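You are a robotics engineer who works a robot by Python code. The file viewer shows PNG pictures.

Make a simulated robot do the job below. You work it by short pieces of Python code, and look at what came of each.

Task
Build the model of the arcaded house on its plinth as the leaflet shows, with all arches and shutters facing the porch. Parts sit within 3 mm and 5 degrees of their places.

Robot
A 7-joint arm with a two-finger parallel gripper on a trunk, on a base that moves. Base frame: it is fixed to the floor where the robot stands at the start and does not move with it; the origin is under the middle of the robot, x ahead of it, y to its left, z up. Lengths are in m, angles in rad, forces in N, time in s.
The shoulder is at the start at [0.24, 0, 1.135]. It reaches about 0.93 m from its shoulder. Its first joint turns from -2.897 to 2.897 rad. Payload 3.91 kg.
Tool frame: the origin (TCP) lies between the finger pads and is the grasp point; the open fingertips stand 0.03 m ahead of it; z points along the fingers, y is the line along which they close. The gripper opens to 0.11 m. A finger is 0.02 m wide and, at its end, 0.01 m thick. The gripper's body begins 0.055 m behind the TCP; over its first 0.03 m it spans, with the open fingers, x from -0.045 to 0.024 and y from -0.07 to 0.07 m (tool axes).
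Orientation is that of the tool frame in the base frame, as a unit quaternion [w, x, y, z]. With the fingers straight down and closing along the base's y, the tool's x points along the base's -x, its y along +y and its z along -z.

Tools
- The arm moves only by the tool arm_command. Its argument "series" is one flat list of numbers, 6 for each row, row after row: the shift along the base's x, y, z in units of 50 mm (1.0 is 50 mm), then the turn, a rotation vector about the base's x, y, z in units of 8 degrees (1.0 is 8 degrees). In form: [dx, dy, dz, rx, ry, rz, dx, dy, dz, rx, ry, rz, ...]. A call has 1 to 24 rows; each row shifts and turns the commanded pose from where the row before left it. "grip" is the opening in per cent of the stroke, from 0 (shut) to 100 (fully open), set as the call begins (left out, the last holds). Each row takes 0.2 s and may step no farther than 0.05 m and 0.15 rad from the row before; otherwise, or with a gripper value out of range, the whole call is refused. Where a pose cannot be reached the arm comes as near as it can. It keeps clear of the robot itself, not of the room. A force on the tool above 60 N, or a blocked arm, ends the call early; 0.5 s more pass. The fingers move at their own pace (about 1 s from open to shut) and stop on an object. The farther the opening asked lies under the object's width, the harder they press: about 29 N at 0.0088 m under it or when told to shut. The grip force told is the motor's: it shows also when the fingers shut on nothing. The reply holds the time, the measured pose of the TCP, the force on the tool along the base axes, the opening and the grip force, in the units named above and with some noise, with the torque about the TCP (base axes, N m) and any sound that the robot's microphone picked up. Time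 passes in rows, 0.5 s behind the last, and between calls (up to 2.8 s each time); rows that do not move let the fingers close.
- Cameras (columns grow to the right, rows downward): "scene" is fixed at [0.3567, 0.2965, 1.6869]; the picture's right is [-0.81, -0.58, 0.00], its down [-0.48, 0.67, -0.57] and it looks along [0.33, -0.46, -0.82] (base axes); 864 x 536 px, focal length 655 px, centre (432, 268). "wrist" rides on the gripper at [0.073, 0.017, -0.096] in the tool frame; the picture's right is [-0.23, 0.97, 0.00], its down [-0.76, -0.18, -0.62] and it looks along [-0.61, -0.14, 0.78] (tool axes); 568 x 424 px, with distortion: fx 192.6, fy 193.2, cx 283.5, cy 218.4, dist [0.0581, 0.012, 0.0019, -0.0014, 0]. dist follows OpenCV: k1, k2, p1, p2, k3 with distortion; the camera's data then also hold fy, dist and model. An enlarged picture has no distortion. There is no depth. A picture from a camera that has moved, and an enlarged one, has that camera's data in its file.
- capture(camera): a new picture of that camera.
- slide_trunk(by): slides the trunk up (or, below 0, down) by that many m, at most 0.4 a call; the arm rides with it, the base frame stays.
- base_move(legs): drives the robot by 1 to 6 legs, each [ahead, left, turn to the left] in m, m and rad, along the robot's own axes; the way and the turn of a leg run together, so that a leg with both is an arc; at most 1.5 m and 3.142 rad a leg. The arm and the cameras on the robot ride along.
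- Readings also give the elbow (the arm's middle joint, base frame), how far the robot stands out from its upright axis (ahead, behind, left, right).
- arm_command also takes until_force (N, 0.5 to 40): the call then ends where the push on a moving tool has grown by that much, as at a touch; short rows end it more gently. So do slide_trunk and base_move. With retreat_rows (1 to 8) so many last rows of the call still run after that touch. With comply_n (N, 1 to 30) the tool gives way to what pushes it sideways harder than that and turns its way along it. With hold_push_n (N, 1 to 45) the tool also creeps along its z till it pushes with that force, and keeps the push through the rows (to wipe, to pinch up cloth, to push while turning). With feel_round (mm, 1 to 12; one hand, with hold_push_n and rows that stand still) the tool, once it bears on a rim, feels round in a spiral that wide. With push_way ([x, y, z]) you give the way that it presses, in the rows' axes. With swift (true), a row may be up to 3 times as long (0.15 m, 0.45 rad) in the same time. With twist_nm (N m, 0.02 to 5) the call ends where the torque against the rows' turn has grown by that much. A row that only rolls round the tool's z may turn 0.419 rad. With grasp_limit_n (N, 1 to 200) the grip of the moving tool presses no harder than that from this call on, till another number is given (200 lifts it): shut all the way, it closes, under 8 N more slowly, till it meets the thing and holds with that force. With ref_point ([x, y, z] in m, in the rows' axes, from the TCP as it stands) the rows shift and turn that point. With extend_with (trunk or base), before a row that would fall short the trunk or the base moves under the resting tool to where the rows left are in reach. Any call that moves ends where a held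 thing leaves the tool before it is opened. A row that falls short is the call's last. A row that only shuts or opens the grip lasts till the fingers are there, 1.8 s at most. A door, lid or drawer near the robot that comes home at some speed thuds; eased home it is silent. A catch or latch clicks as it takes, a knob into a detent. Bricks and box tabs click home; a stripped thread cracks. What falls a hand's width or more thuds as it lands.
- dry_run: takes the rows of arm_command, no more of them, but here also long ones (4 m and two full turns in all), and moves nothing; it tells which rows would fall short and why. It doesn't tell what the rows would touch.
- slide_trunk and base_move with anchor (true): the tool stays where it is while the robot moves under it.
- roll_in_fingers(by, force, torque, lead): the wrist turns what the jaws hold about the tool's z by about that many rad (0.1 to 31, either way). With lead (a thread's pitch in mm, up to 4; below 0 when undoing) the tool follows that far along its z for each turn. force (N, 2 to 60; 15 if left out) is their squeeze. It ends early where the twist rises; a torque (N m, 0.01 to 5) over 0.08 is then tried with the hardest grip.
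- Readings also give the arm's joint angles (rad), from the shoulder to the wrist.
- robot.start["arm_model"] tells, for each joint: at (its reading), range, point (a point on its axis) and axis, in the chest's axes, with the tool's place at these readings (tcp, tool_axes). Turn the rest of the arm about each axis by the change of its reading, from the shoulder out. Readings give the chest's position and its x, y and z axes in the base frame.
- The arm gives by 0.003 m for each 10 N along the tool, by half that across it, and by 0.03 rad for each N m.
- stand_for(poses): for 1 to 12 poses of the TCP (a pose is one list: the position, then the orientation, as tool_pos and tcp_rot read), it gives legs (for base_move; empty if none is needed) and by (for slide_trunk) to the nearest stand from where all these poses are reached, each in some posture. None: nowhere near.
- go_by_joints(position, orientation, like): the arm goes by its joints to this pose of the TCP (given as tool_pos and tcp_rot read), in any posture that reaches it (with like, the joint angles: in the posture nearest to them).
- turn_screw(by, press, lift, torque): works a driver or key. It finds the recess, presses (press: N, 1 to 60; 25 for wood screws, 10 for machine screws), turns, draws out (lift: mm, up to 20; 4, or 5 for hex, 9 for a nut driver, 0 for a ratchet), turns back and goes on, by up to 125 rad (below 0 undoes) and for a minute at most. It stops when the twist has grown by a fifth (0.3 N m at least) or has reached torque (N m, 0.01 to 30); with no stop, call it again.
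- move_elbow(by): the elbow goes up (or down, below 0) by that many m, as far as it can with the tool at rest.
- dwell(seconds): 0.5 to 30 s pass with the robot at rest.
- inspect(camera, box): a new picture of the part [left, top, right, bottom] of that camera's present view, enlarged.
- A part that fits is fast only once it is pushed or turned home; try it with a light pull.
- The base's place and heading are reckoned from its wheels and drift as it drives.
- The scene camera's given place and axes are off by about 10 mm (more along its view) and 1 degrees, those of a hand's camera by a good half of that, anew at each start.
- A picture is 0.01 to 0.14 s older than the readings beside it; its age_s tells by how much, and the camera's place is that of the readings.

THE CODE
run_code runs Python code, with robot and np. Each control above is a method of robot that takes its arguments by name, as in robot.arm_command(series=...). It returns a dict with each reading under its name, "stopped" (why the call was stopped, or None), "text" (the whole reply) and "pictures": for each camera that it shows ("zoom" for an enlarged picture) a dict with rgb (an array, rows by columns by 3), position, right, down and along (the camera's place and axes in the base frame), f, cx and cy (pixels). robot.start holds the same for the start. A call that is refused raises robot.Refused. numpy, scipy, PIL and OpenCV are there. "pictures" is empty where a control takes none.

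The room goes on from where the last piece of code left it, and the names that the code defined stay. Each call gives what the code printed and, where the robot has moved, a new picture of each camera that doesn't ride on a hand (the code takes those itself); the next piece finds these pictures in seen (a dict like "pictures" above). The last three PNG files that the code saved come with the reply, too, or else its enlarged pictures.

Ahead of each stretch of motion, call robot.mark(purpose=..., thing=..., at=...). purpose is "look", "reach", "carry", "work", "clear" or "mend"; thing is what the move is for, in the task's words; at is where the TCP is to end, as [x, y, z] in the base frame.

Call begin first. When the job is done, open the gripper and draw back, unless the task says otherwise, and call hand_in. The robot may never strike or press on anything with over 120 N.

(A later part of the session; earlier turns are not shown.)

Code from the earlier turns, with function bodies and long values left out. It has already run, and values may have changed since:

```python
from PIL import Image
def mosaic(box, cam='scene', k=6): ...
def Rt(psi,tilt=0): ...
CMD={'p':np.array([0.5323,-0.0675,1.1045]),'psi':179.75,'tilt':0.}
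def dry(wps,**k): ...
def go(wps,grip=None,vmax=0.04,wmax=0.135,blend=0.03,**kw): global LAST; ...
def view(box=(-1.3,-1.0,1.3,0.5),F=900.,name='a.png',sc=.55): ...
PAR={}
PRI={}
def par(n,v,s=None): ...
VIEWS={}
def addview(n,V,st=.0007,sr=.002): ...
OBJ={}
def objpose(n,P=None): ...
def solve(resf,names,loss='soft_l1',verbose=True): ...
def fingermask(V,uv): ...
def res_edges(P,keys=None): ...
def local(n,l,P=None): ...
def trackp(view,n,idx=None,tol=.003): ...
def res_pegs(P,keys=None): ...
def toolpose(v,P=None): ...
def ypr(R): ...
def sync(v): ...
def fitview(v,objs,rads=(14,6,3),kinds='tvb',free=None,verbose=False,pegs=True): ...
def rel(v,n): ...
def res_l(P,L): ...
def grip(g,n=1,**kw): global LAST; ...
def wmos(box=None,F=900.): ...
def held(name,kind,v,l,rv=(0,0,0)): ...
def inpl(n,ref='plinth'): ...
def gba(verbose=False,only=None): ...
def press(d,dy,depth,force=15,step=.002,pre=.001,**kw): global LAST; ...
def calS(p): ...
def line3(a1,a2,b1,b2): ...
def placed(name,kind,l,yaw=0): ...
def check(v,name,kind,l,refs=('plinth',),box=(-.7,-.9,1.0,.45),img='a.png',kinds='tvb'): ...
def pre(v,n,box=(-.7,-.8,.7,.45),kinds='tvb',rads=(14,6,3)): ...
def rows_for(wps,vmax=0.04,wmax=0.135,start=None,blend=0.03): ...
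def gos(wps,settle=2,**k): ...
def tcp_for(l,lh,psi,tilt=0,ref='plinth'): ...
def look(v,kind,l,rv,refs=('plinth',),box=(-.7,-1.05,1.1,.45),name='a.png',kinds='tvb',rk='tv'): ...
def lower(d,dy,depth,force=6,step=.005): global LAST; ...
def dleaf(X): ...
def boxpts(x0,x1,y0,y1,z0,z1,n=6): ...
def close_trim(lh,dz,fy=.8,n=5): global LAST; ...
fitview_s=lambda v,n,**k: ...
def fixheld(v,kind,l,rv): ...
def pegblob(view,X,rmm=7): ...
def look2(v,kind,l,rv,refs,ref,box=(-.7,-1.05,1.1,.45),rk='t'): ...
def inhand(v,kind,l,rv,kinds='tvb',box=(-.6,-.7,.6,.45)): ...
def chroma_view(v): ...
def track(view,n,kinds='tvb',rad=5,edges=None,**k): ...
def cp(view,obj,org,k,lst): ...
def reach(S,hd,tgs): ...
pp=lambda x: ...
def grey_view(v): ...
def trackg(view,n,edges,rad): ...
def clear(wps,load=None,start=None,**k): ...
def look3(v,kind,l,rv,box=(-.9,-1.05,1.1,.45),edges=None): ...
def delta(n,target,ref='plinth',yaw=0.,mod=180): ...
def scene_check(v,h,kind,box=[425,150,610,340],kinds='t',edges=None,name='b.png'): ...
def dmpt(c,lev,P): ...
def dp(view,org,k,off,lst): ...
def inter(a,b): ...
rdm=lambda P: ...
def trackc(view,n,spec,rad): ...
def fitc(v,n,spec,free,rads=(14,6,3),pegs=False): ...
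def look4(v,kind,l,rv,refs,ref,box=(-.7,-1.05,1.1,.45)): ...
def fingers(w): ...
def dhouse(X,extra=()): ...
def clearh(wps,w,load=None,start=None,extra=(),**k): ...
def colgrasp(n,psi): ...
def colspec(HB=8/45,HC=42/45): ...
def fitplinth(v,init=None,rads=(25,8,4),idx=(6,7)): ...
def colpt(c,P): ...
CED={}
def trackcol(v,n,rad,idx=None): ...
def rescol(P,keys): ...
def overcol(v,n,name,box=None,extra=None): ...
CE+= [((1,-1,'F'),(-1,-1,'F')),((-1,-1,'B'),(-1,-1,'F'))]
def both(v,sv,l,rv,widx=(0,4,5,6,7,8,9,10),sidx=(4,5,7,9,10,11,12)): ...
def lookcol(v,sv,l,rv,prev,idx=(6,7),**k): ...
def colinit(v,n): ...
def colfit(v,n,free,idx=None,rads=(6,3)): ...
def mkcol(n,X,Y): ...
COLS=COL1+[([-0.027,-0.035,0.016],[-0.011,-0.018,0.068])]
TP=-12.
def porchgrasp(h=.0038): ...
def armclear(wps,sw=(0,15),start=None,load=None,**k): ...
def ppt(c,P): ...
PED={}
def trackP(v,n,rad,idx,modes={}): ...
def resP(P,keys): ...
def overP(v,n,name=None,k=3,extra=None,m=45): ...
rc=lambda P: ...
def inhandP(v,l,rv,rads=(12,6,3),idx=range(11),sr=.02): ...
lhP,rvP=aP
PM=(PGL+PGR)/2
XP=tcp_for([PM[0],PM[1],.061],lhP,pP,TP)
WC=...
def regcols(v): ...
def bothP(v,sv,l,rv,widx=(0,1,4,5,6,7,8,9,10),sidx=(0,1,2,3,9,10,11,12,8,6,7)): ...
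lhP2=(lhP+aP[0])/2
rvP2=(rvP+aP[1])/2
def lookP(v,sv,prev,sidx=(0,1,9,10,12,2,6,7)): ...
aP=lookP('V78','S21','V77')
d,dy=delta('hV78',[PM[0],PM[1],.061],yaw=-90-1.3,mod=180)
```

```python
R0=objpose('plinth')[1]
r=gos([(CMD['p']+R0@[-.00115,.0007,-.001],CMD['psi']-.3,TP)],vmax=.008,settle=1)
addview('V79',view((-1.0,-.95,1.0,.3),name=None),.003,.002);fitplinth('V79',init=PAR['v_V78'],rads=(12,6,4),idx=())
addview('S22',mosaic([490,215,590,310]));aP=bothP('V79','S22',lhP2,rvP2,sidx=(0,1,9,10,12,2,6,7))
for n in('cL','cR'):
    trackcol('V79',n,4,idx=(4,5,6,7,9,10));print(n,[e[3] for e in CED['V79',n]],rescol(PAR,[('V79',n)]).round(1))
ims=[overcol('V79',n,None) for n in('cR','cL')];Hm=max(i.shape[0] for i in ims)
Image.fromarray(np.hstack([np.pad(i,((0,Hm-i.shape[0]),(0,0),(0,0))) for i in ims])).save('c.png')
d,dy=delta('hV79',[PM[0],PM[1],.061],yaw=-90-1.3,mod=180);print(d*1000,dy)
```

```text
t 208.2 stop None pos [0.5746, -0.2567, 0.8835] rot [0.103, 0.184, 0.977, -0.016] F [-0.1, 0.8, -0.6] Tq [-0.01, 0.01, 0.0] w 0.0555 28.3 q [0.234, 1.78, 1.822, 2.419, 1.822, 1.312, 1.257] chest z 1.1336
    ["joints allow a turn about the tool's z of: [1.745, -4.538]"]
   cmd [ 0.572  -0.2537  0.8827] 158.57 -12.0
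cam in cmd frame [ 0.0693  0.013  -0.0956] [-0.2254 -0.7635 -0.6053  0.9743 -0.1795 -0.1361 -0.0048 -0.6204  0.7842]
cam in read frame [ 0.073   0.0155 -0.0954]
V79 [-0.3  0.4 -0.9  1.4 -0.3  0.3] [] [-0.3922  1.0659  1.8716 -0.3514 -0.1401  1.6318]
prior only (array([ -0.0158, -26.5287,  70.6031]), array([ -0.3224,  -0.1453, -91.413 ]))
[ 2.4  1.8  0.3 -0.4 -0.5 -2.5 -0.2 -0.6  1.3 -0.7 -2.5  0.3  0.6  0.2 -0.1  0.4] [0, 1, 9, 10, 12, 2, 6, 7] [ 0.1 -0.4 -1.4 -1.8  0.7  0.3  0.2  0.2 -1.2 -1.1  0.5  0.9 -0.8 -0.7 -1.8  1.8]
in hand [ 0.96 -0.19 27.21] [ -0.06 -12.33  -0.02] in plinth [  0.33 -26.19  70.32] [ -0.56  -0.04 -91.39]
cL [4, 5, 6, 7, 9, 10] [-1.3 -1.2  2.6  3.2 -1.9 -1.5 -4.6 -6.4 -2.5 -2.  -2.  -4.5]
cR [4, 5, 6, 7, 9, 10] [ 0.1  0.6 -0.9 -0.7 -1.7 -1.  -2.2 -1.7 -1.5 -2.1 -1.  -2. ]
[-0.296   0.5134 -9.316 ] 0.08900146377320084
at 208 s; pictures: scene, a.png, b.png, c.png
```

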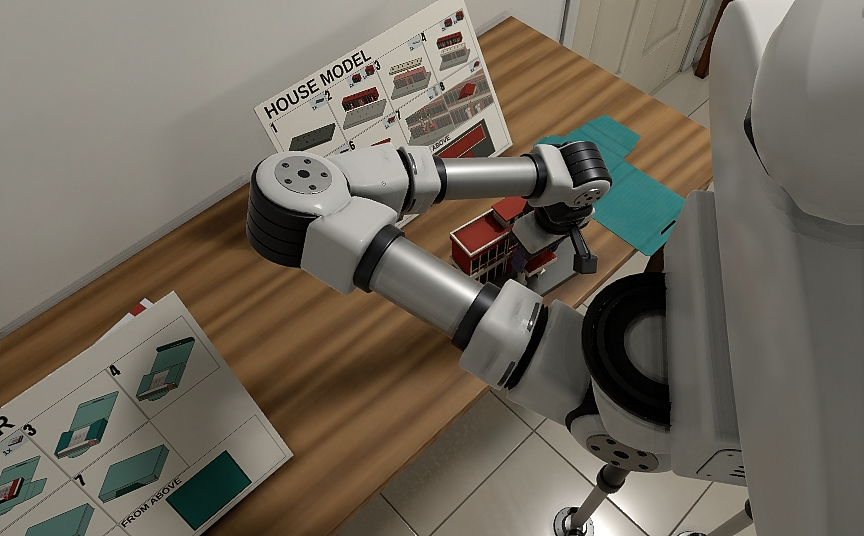

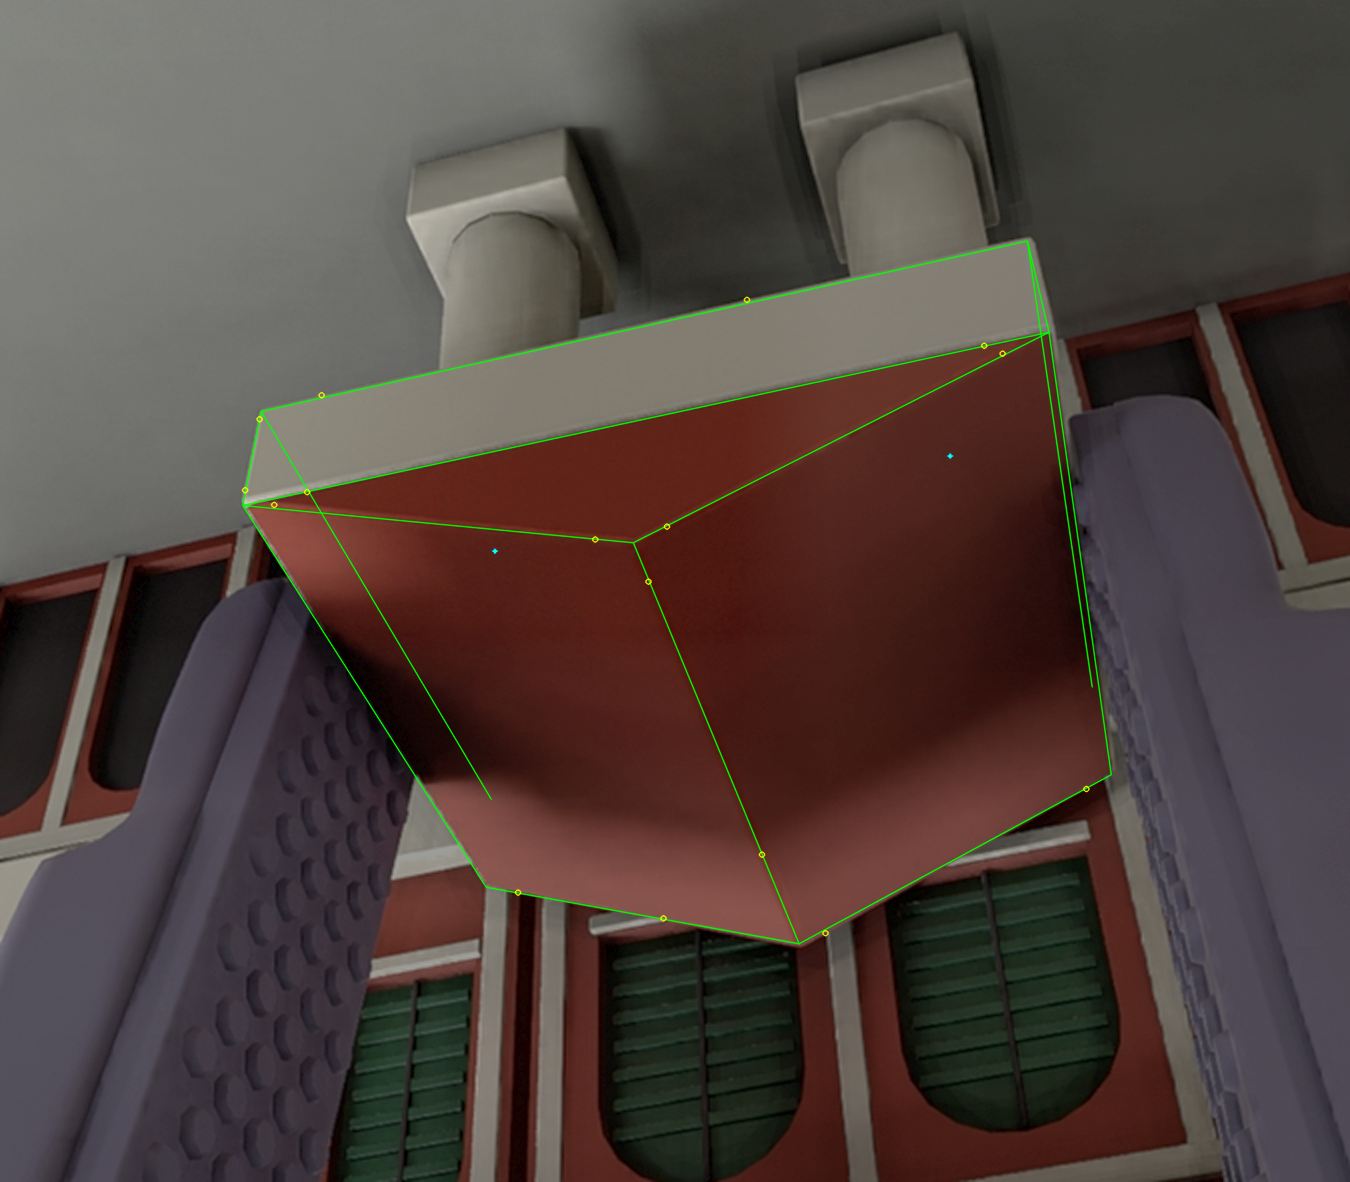

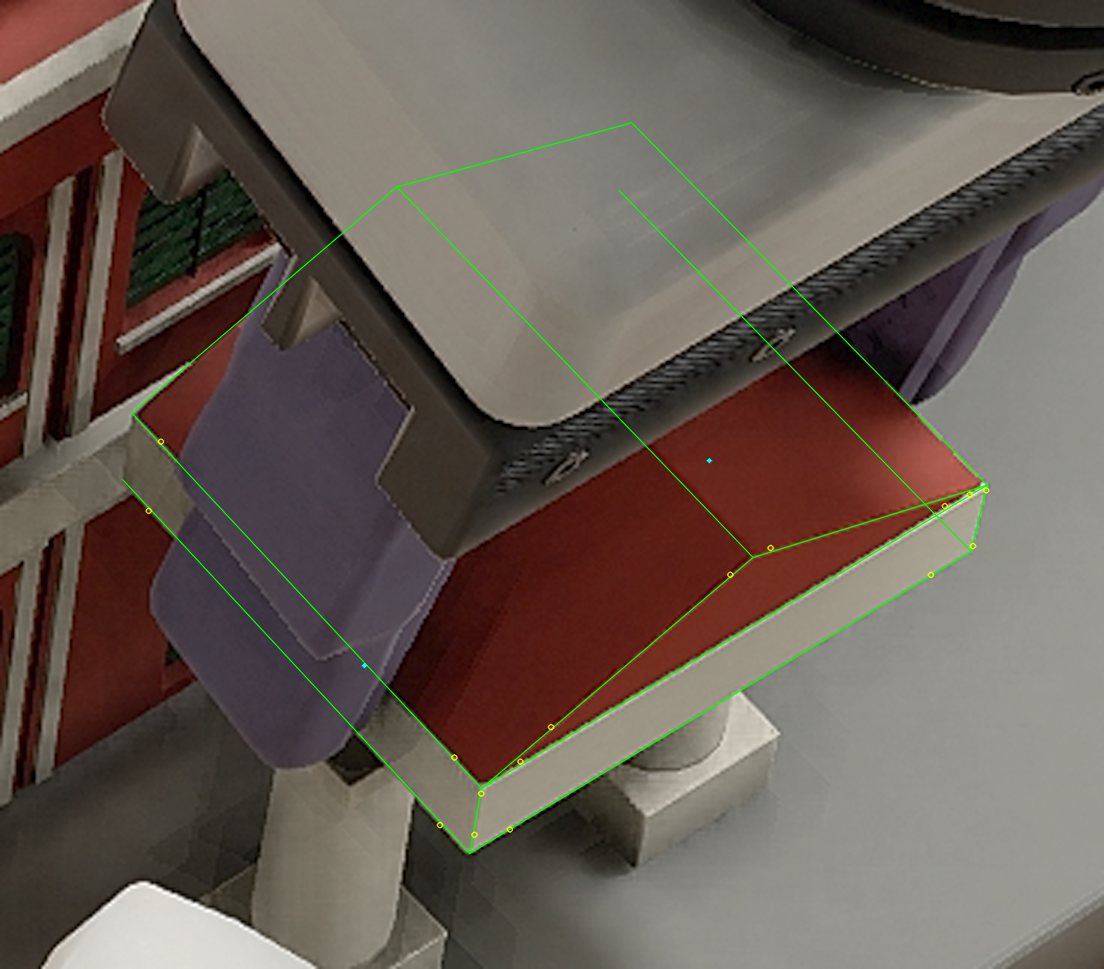

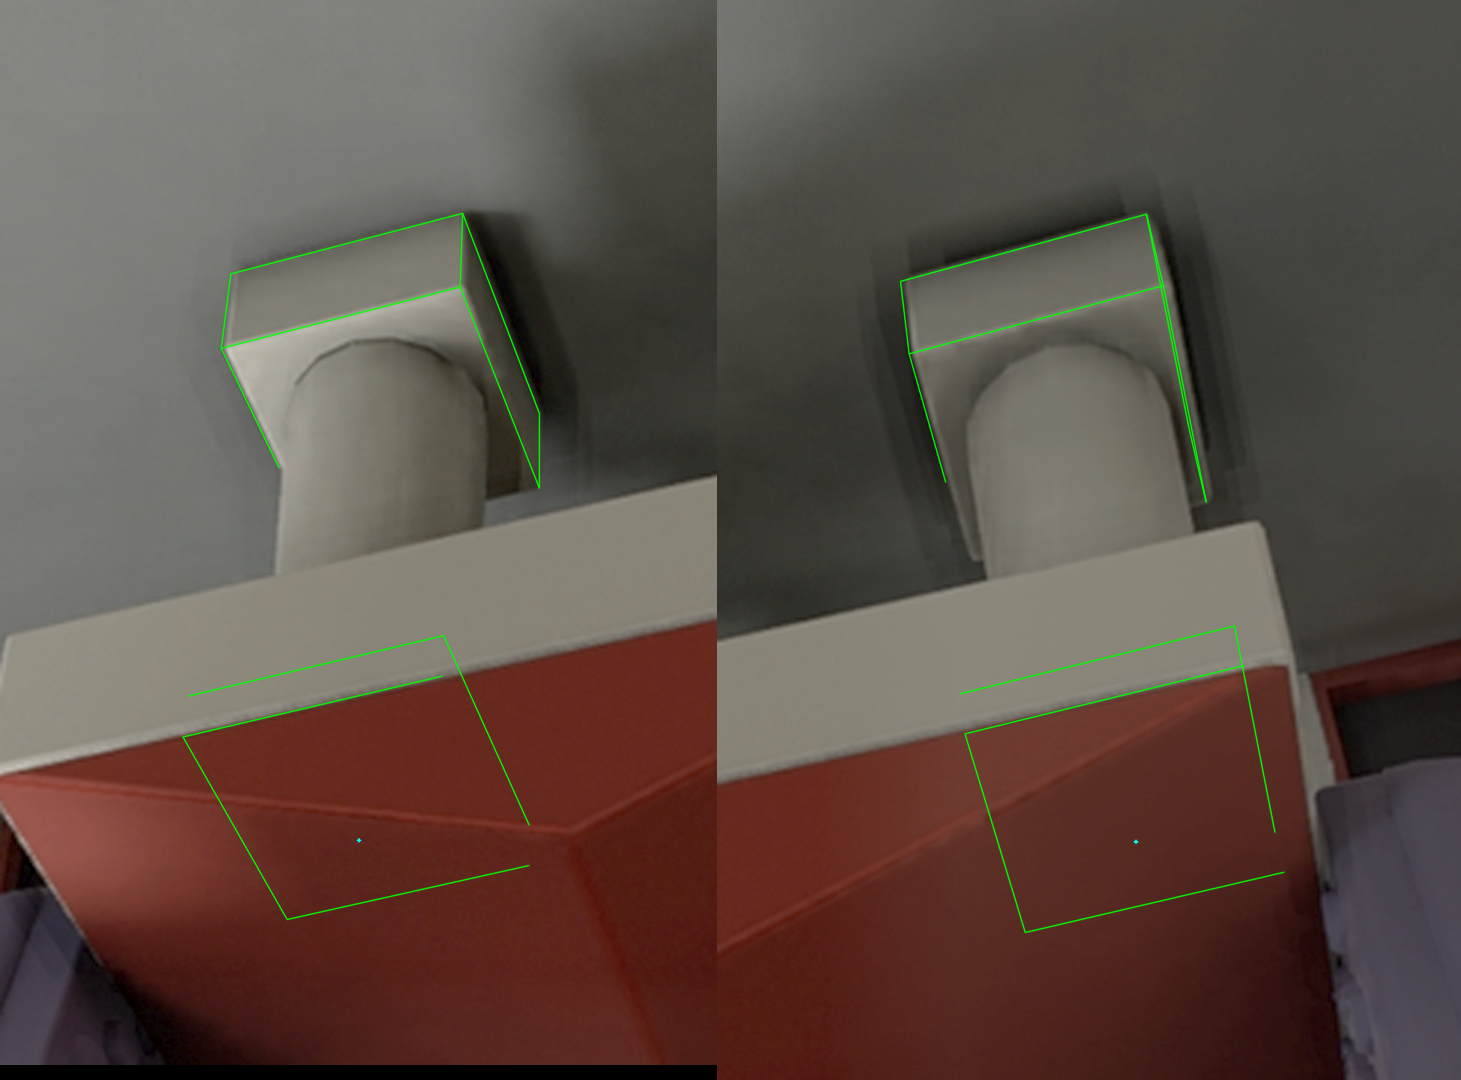

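```python
d2=R0@[-.0004,-.0003,0]
r=press(d2,0,.0094+.0028,force=8,pre=.0008)
addview('V80',view((-1.0,-.95,1.0,.3),name=None),.003,.002);fitplinth('V80',init=PAR['v_V79'],rads=(12,6,4),idx=())
addview('S23',mosaic([490,215,590,310]));aP=bothP('V80','S23',lhP2,rvP2,sidx=(0,1,9,10,12,2,6,7))
for n in('cL','cR'):
    trackcol('V80',n,4,idx=(4,5,6,7,9,10));print(n,[e[3] for e in CED['V80',n]],rescol(PAR,[('V80',n)]).round(1))
```

```text
t 210.5 stop stopped in row 9: the force on the tool changed by as much as was asked; the commanded pose now lies on the row's line, as far along as the tool got pos [0.5736, -0.256, 0.8747] rot [0.102, 0.184, 0.977, -0.018] F [0.6, -0.2, 0.2] Tq [-0.05, 0.0, 0.0] w 0.0555 29.0 q [0.234, 1.768, 1.847, 2.419, 1.854, 1.302, 1.25] chest z 1.1335
    ["joints allow a turn about the tool's z of: [1.745, -4.538]", "stopped in row 9: the force on the tool changed by as much as was asked; the commanded pose now lies on the row's line, as far along as the tool got"]
   cmd [ 0.5718 -0.2533  0.8705]
cam in cmd frame [ 0.0696  0.0142 -0.096 ] [-0.2235 -0.763  -0.6065  0.9747 -0.1762 -0.1374 -0.002  -0.622   0.7831]
cam in read frame [ 0.0723  0.0165 -0.0963]
V80 [-0.1  0.1 -0.9  1.3 -0.2  0.2] [] [-0.6101  0.6966  0.7506 -0.1708 -0.2453  0.9383]
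prior only (array([ -0.8938, -27.0546,  61.9541]), array([ -0.1211,  -0.2401, -91.3854]))
[ 1.9  1.2  0.2 -1.   1.4 -2.5 -1.2  3.3  2.3  0.3 -3.6  1.8  3.8  3.  -2.9 -3.9  1.7  2.7] [0, 1, 9, 10, 12, 2, 6, 7] [ 0.3 -0.5 -1.2 -1.8  0.6 -0.3 -0.5 -0.5 -1.4 -1.7  0.1  0.4 -0.  -0.9 -1.8  1.8]
in hand [ 1.09  0.12 27.05] [  0.01 -12.37  -0.11] in plinth [ -0.86 -26.87  61.8 ] [ -0.34  -0.21 -91.46]
cL [4, 5, 6, 7, 9, 10] [-1.3 -1.1  2.6  3.6 -0.9 -0.3 -3.4 -5.  -1.1 -1.1 -2.6 -3.3]
cR [4, 5, 6, 7, 9, 10] [ 0.6  0.6 -0.8 -0.7 -1.3 -0.7 -2.  -1.6 -1.6 -1.9 -1.  -1.1]
at 211 s; pictures: scene, a.png, b.png
```

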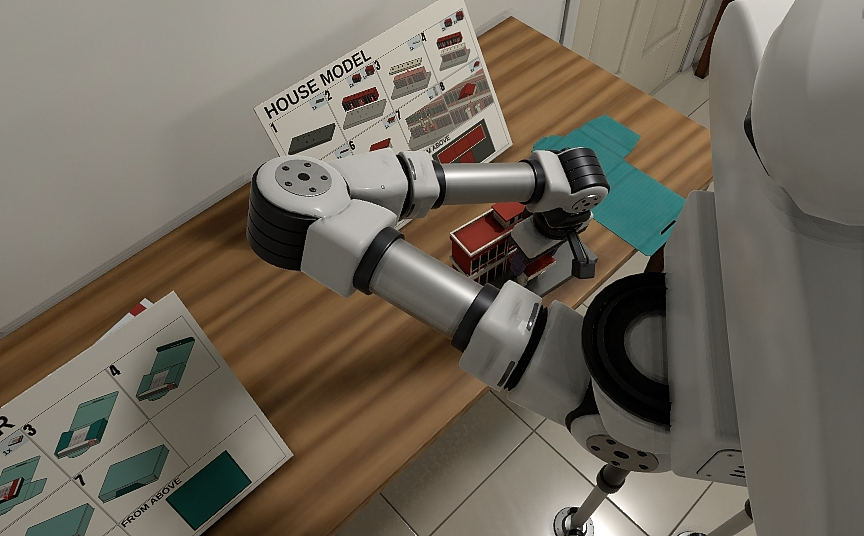

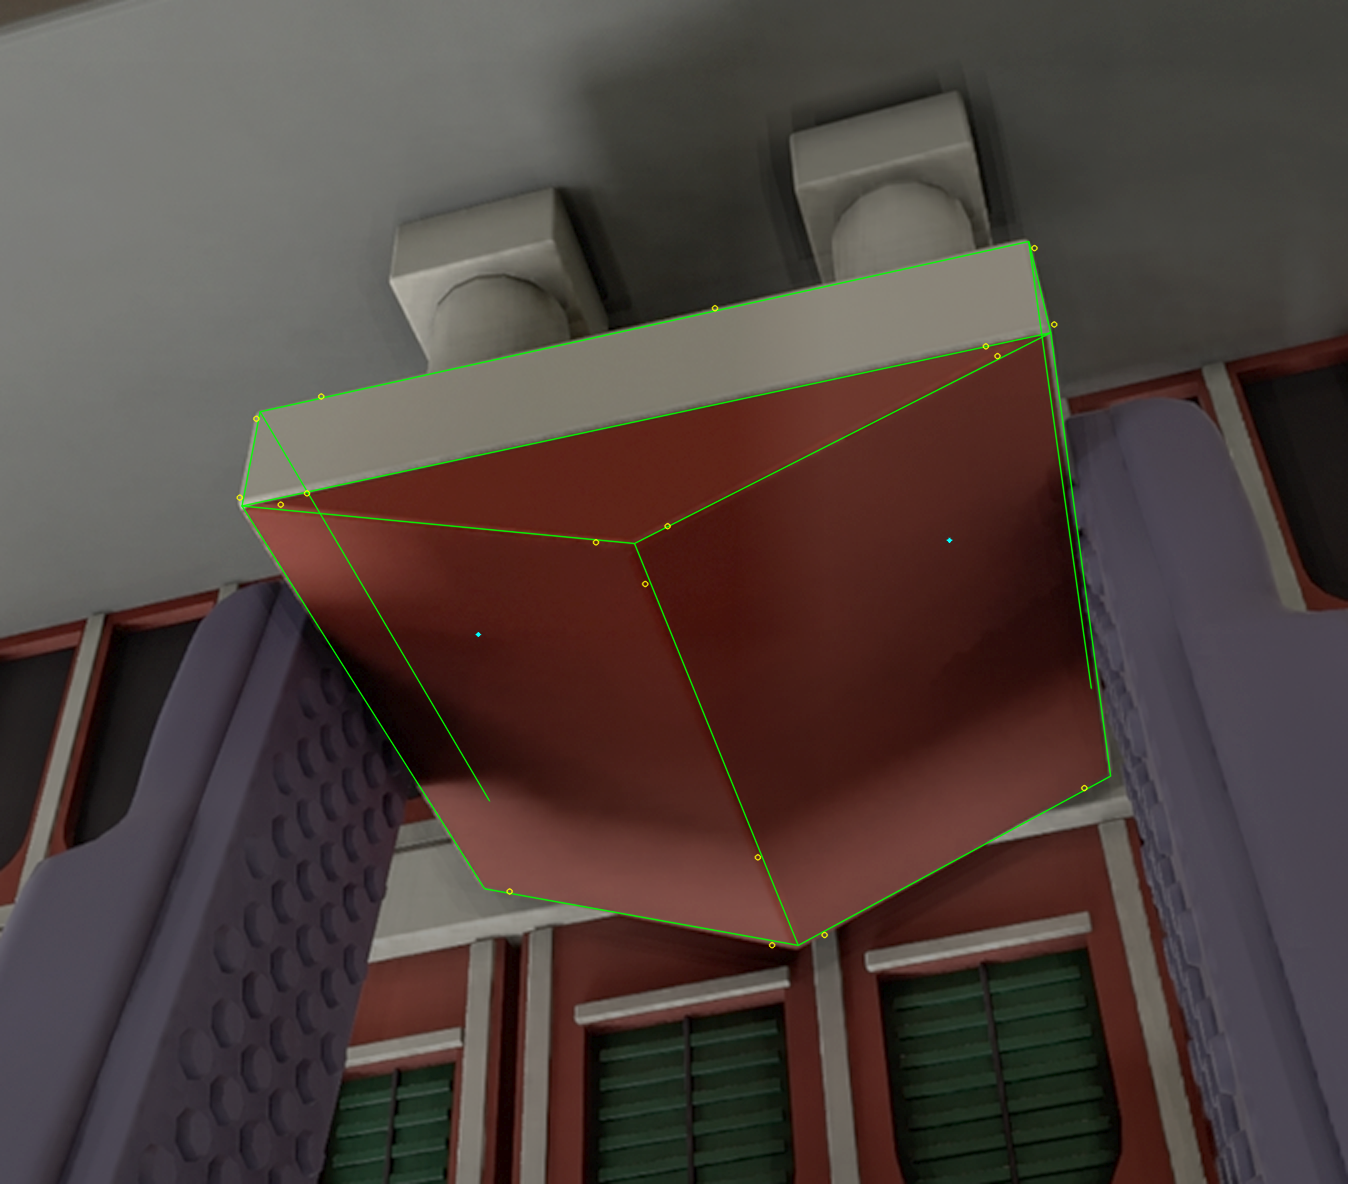

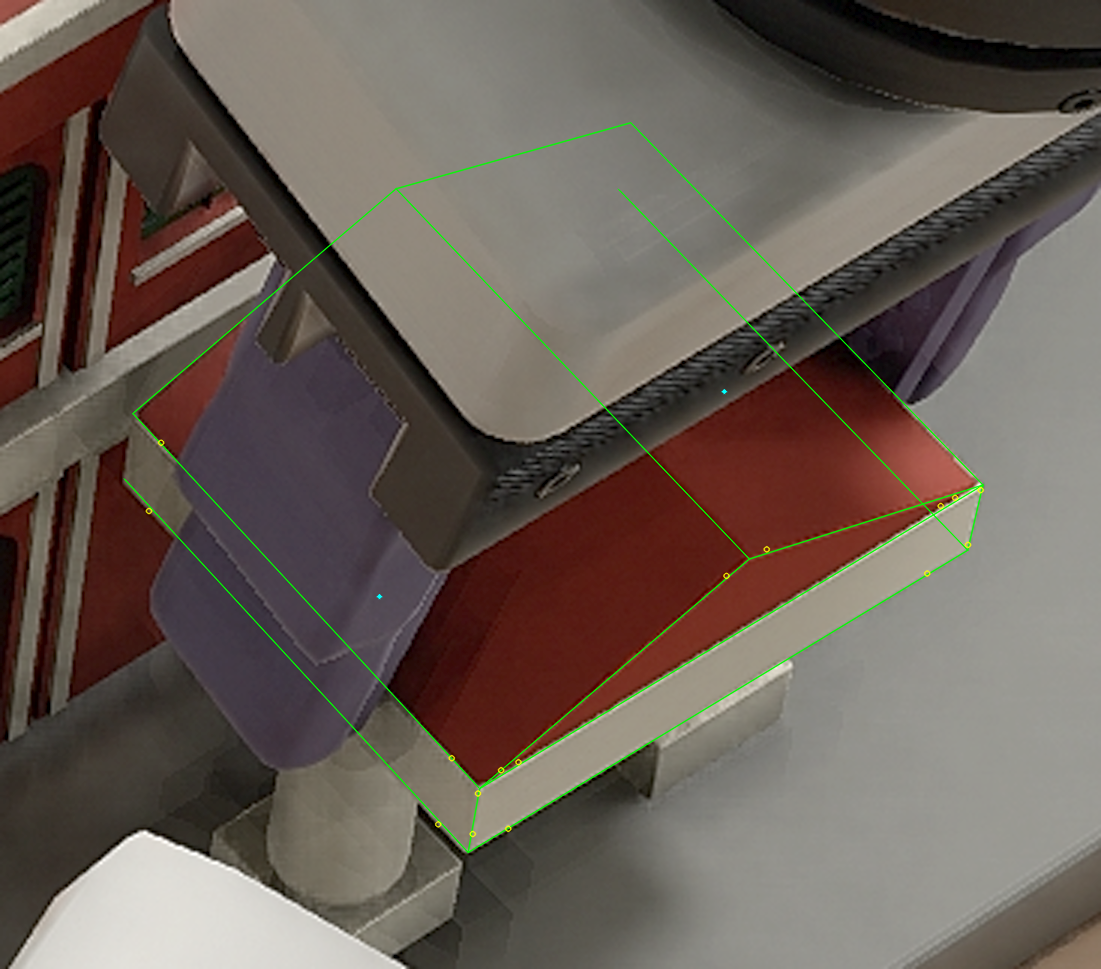

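```python
p0=CMD['p'].copy();ps0=CMD['psi'];upP=-Rt(ps0,TP)[:,2]
END=np.array([.65,-.02,.93])
WR=[(p0+upP*.02,ps0,TP),(p0+upP*.03+[0,0,.018],ps0,TP+3),([.59,-.175,.922],164,-4),([.63,-.07,.925],176,-2),(END,182,-2)]
clearh(WR,.075,extra=COLS+[([-.029,-.052,.061],[.028,-.002,.083])],vmax=.03);armclear(WR,vmax=.03);dry(WR,vmax=.03)
```

```text
rows 11
[[  16   29   54   56   55   54   66   70   77   95  110  118]
 [   6    6   23   28   28   26   23   20   39   67   88   98]
 [1000 1000 1000 1000 1000 1000 1000 1000 1000 1000 1000 1000]
 [ 259  269  281  278  273  269  265  259  233  206  187  179]
 [ 316  311  311  302  294  288  283  281  282  286  290  293]]
[[110 112 116 115 125 145 167 184 196 209 216 214]
 [274 284 295 292 286 281 277 272 256 229 209 200]
 [259 269 281 278 273 269 265 259 233 206 187 179]
 [316 311 311 302 294 288 283 281 282 286 290 293]]
every row is in reach
at 211 s; pictures: scene
```

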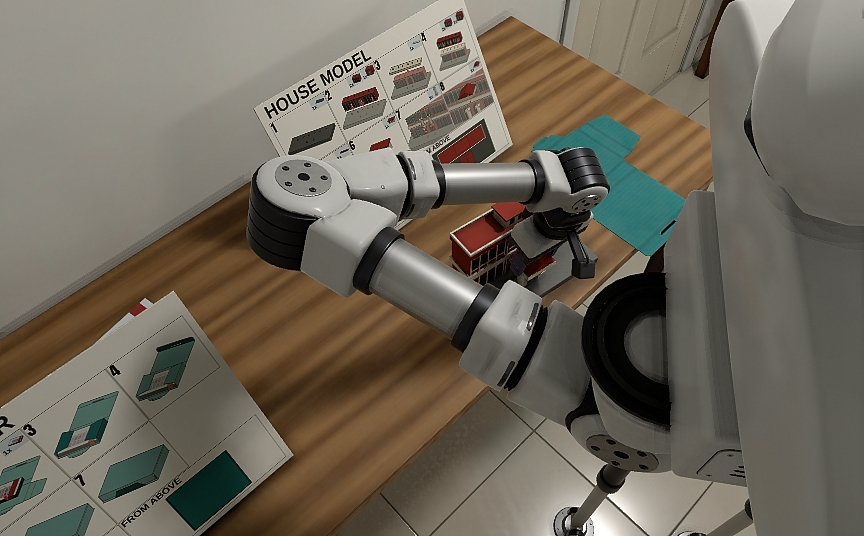

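```python
robot.mark(purpose='clear',thing='porch roof',at=[float(x) for x in END])
r=grip(68)
r=go([(p0+upP*.02,ps0,TP),(p0+upP*.03+[0,0,.018],ps0,TP+3)],vmax=.016)
addview('V81',view((-1.0,-.95,1.0,.45),name='b.png',sc=.7),.003,.002);fitplinth('V81',init=PAR['v_V77'],rads=(25,12,6,4),idx=())
OBJ['PF']=dict(kind='porch',mode='free');par('o_PF',PAR['o_hV80'].copy(),[.002,.002,.002,.03,.02,.02])
for rad in(8,4,3):
    trackP('V81','PF',rad,range(11));solve(lambda P:resP(P,[('V81','PF')]),['o_PF'],loss='cauchy',verbose=False)
print(resP(PAR,[('V81','PF')]).round(1),inpl('PF'));overP('V81','PF','a.png',k=2,m=120)
```

```text
t 211.3 stop None pos [0.5736, -0.256, 0.8746] rot [0.102, 0.184, 0.977, -0.018] F [-0.6, 0.3, -0.8] Tq [0.01, 0.01, 0.0] w 0.0753 0.0 q [0.234, 1.768, 1.847, 2.419, 1.854, 1.302, 1.248] chest z 1.1336
    ['mean force: [0.0, 0.11, -0.03]', "joints allow a turn about the tool's z of: [1.745, -4.538]"]
t 212.6 stop None pos [0.5665, -0.2532, 0.9237] rot [0.077, 0.185, 0.98, -0.014] F [-0.3, 0.1, 0.0] Tq [0.0, -0.03, -0.03] w 0.0753 0.1 q [0.185, 1.826, 1.698, 2.429, 1.655, 1.332, 1.321] chest z 1.1336
    ["joints allow a turn about the tool's z of: [1.571, -4.363]"]
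   cmd [ 0.566 -0.251  0.922] 158.57 -9.0
cam in cmd frame [ 0.0695  0.0152 -0.0955] [-0.2249 -0.7616 -0.6077  0.9744 -0.1745 -0.1418  0.002  -0.624   0.7814]
cam in read frame [ 0.0711  0.0172 -0.094 ]
V81 [ 0.8 -1.  -0.9  1.2 -0.6  0.7] [] [-0.9414  1.9771  0.8965  0.6253 -0.1596 -0.6739]
[ 0.7 -1.3 -0.6 -3.6  0.7 -0.4 -1.2  2.8  3.5 -0.3 -0.4  0.2  1.3 -0.8 -0.2 -0.8  1.8  3.4 -1.  -2.3 -0.6  0.4] (array([ -1.1811, -27.07  ,  62.2729]), array([ -0.5541,  -0.0112, -91.5381]))
at 213 s; pictures: scene, b.png, a.png
```

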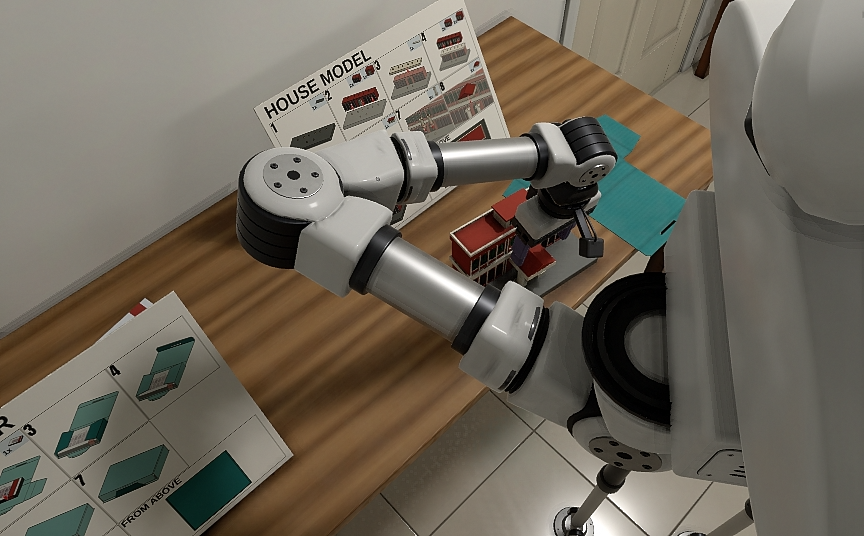

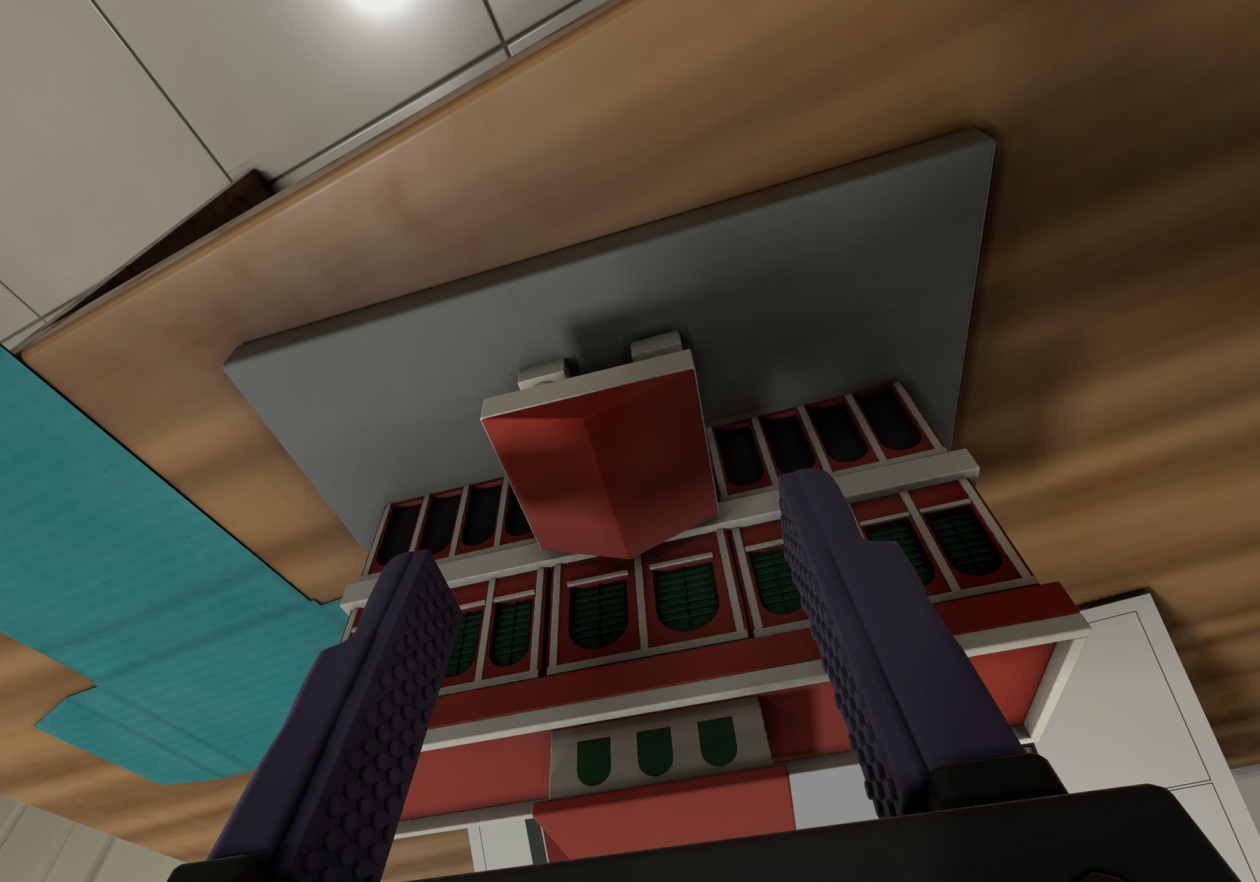

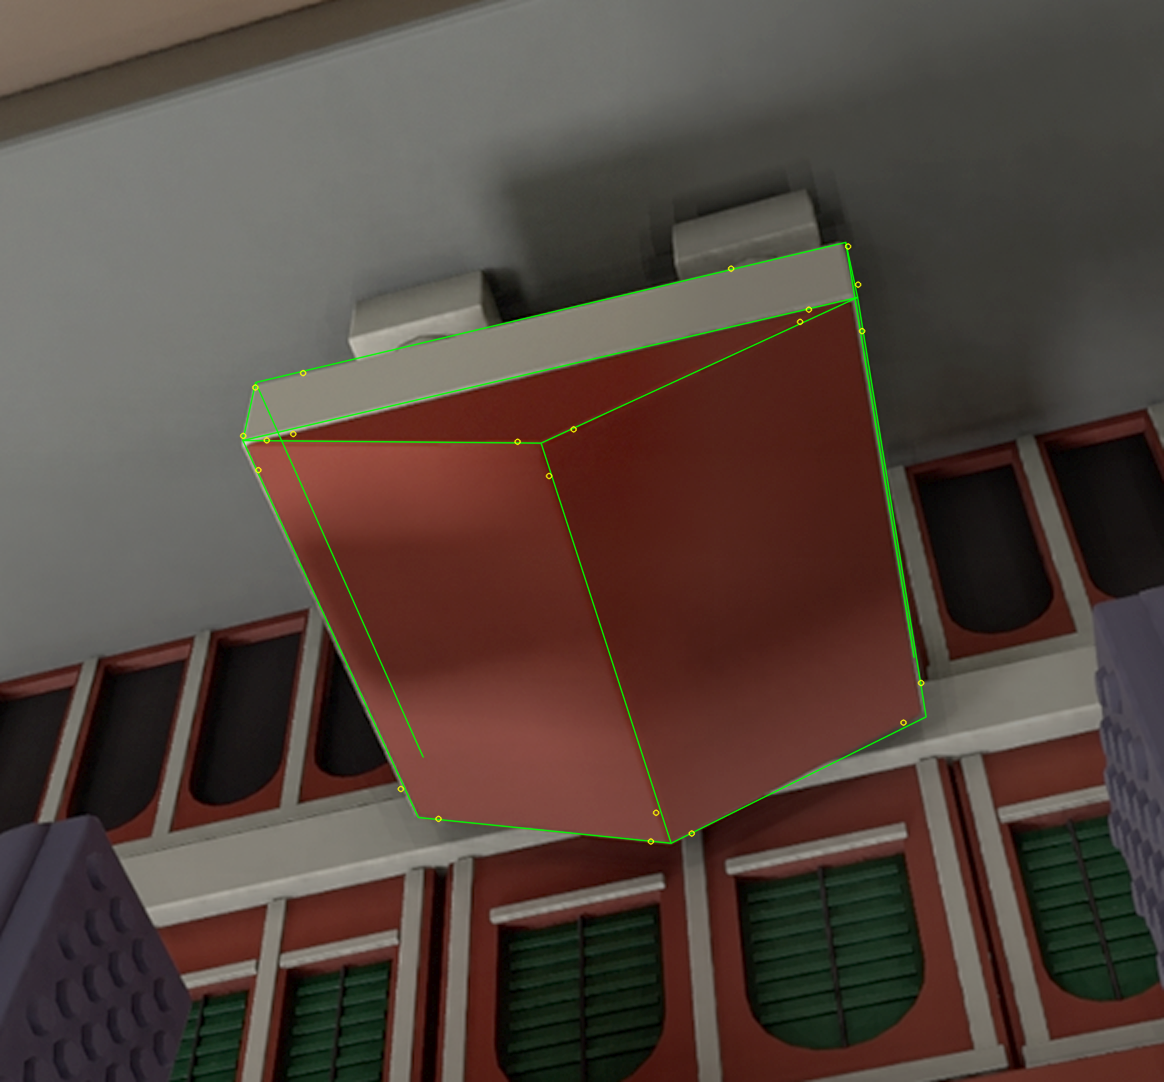

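```python
r=go(WR[2:],vmax=.035)
addview('S24',mosaic([425,150,610,340]));Image.fromarray(VIEWS['S24']['rgb']).save('c.png')
addview('V82',view((-1.7,-1.0,.6,.5),name='b.png',sc=.65),.003,.002)
keys=[('V81','PF'),('S24','PF')]
for rad in(5,3):
    trackP('S24','PF',rad,(0,1,2,3,4,5,6,7,8,9,10,12),modes={0:'n',9:'n',10:'n',12:'n',4:'n',5:'n'});solve(lambda P:np.r_[resP(P,keys[:1])*.6,resP(P,keys[1:])],['o_PF'],loss='cauchy',verbose=False)
print(resP(PAR,keys[1:]).round(1),inpl('PF'));overP('S24','PF','a.png',k=3,m=70)
```

```text
t 214.9 stop None pos [0.6512, -0.0238, 0.93] rot [0.016, -0.02, 1.0, 0.0] F [0.9, -1.2, -0.6] Tq [0.04, 0.02, -0.05] w 0.0753 0.1 q [-0.665, 1.85, 1.662, 2.492, 1.501, 1.29, 1.73] chest z 1.1336
    ["joints allow a turn about the tool's z of: [1.222, -4.712]"]
   cmd [ 0.65 -0.02  0.93] 182.0 -2.0
cam in cmd frame [ 0.0711  0.013  -0.0955] [-0.2248 -0.7642 -0.6045  0.9745 -0.176  -0.1398  0.0004 -0.6205  0.7842]
cam in read frame [ 0.0724  0.0172 -0.0954]
[ 0.6 -0.7 -1.1 -2.2  0.   0.1 -1.   0.9  2.2 -0.2 -0.3  0.3  1.8  0.2 -0.5 -0.3  1.8  2.   0.9 -0.7 -0.2 -0.5 -1.6 -1.9] (array([ -1.1661, -27.0375,  62.2296]), array([ -0.4537,  -0.063 , -91.4315]))
at 215 s; pictures: scene, c.png, b.png, a.png
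```

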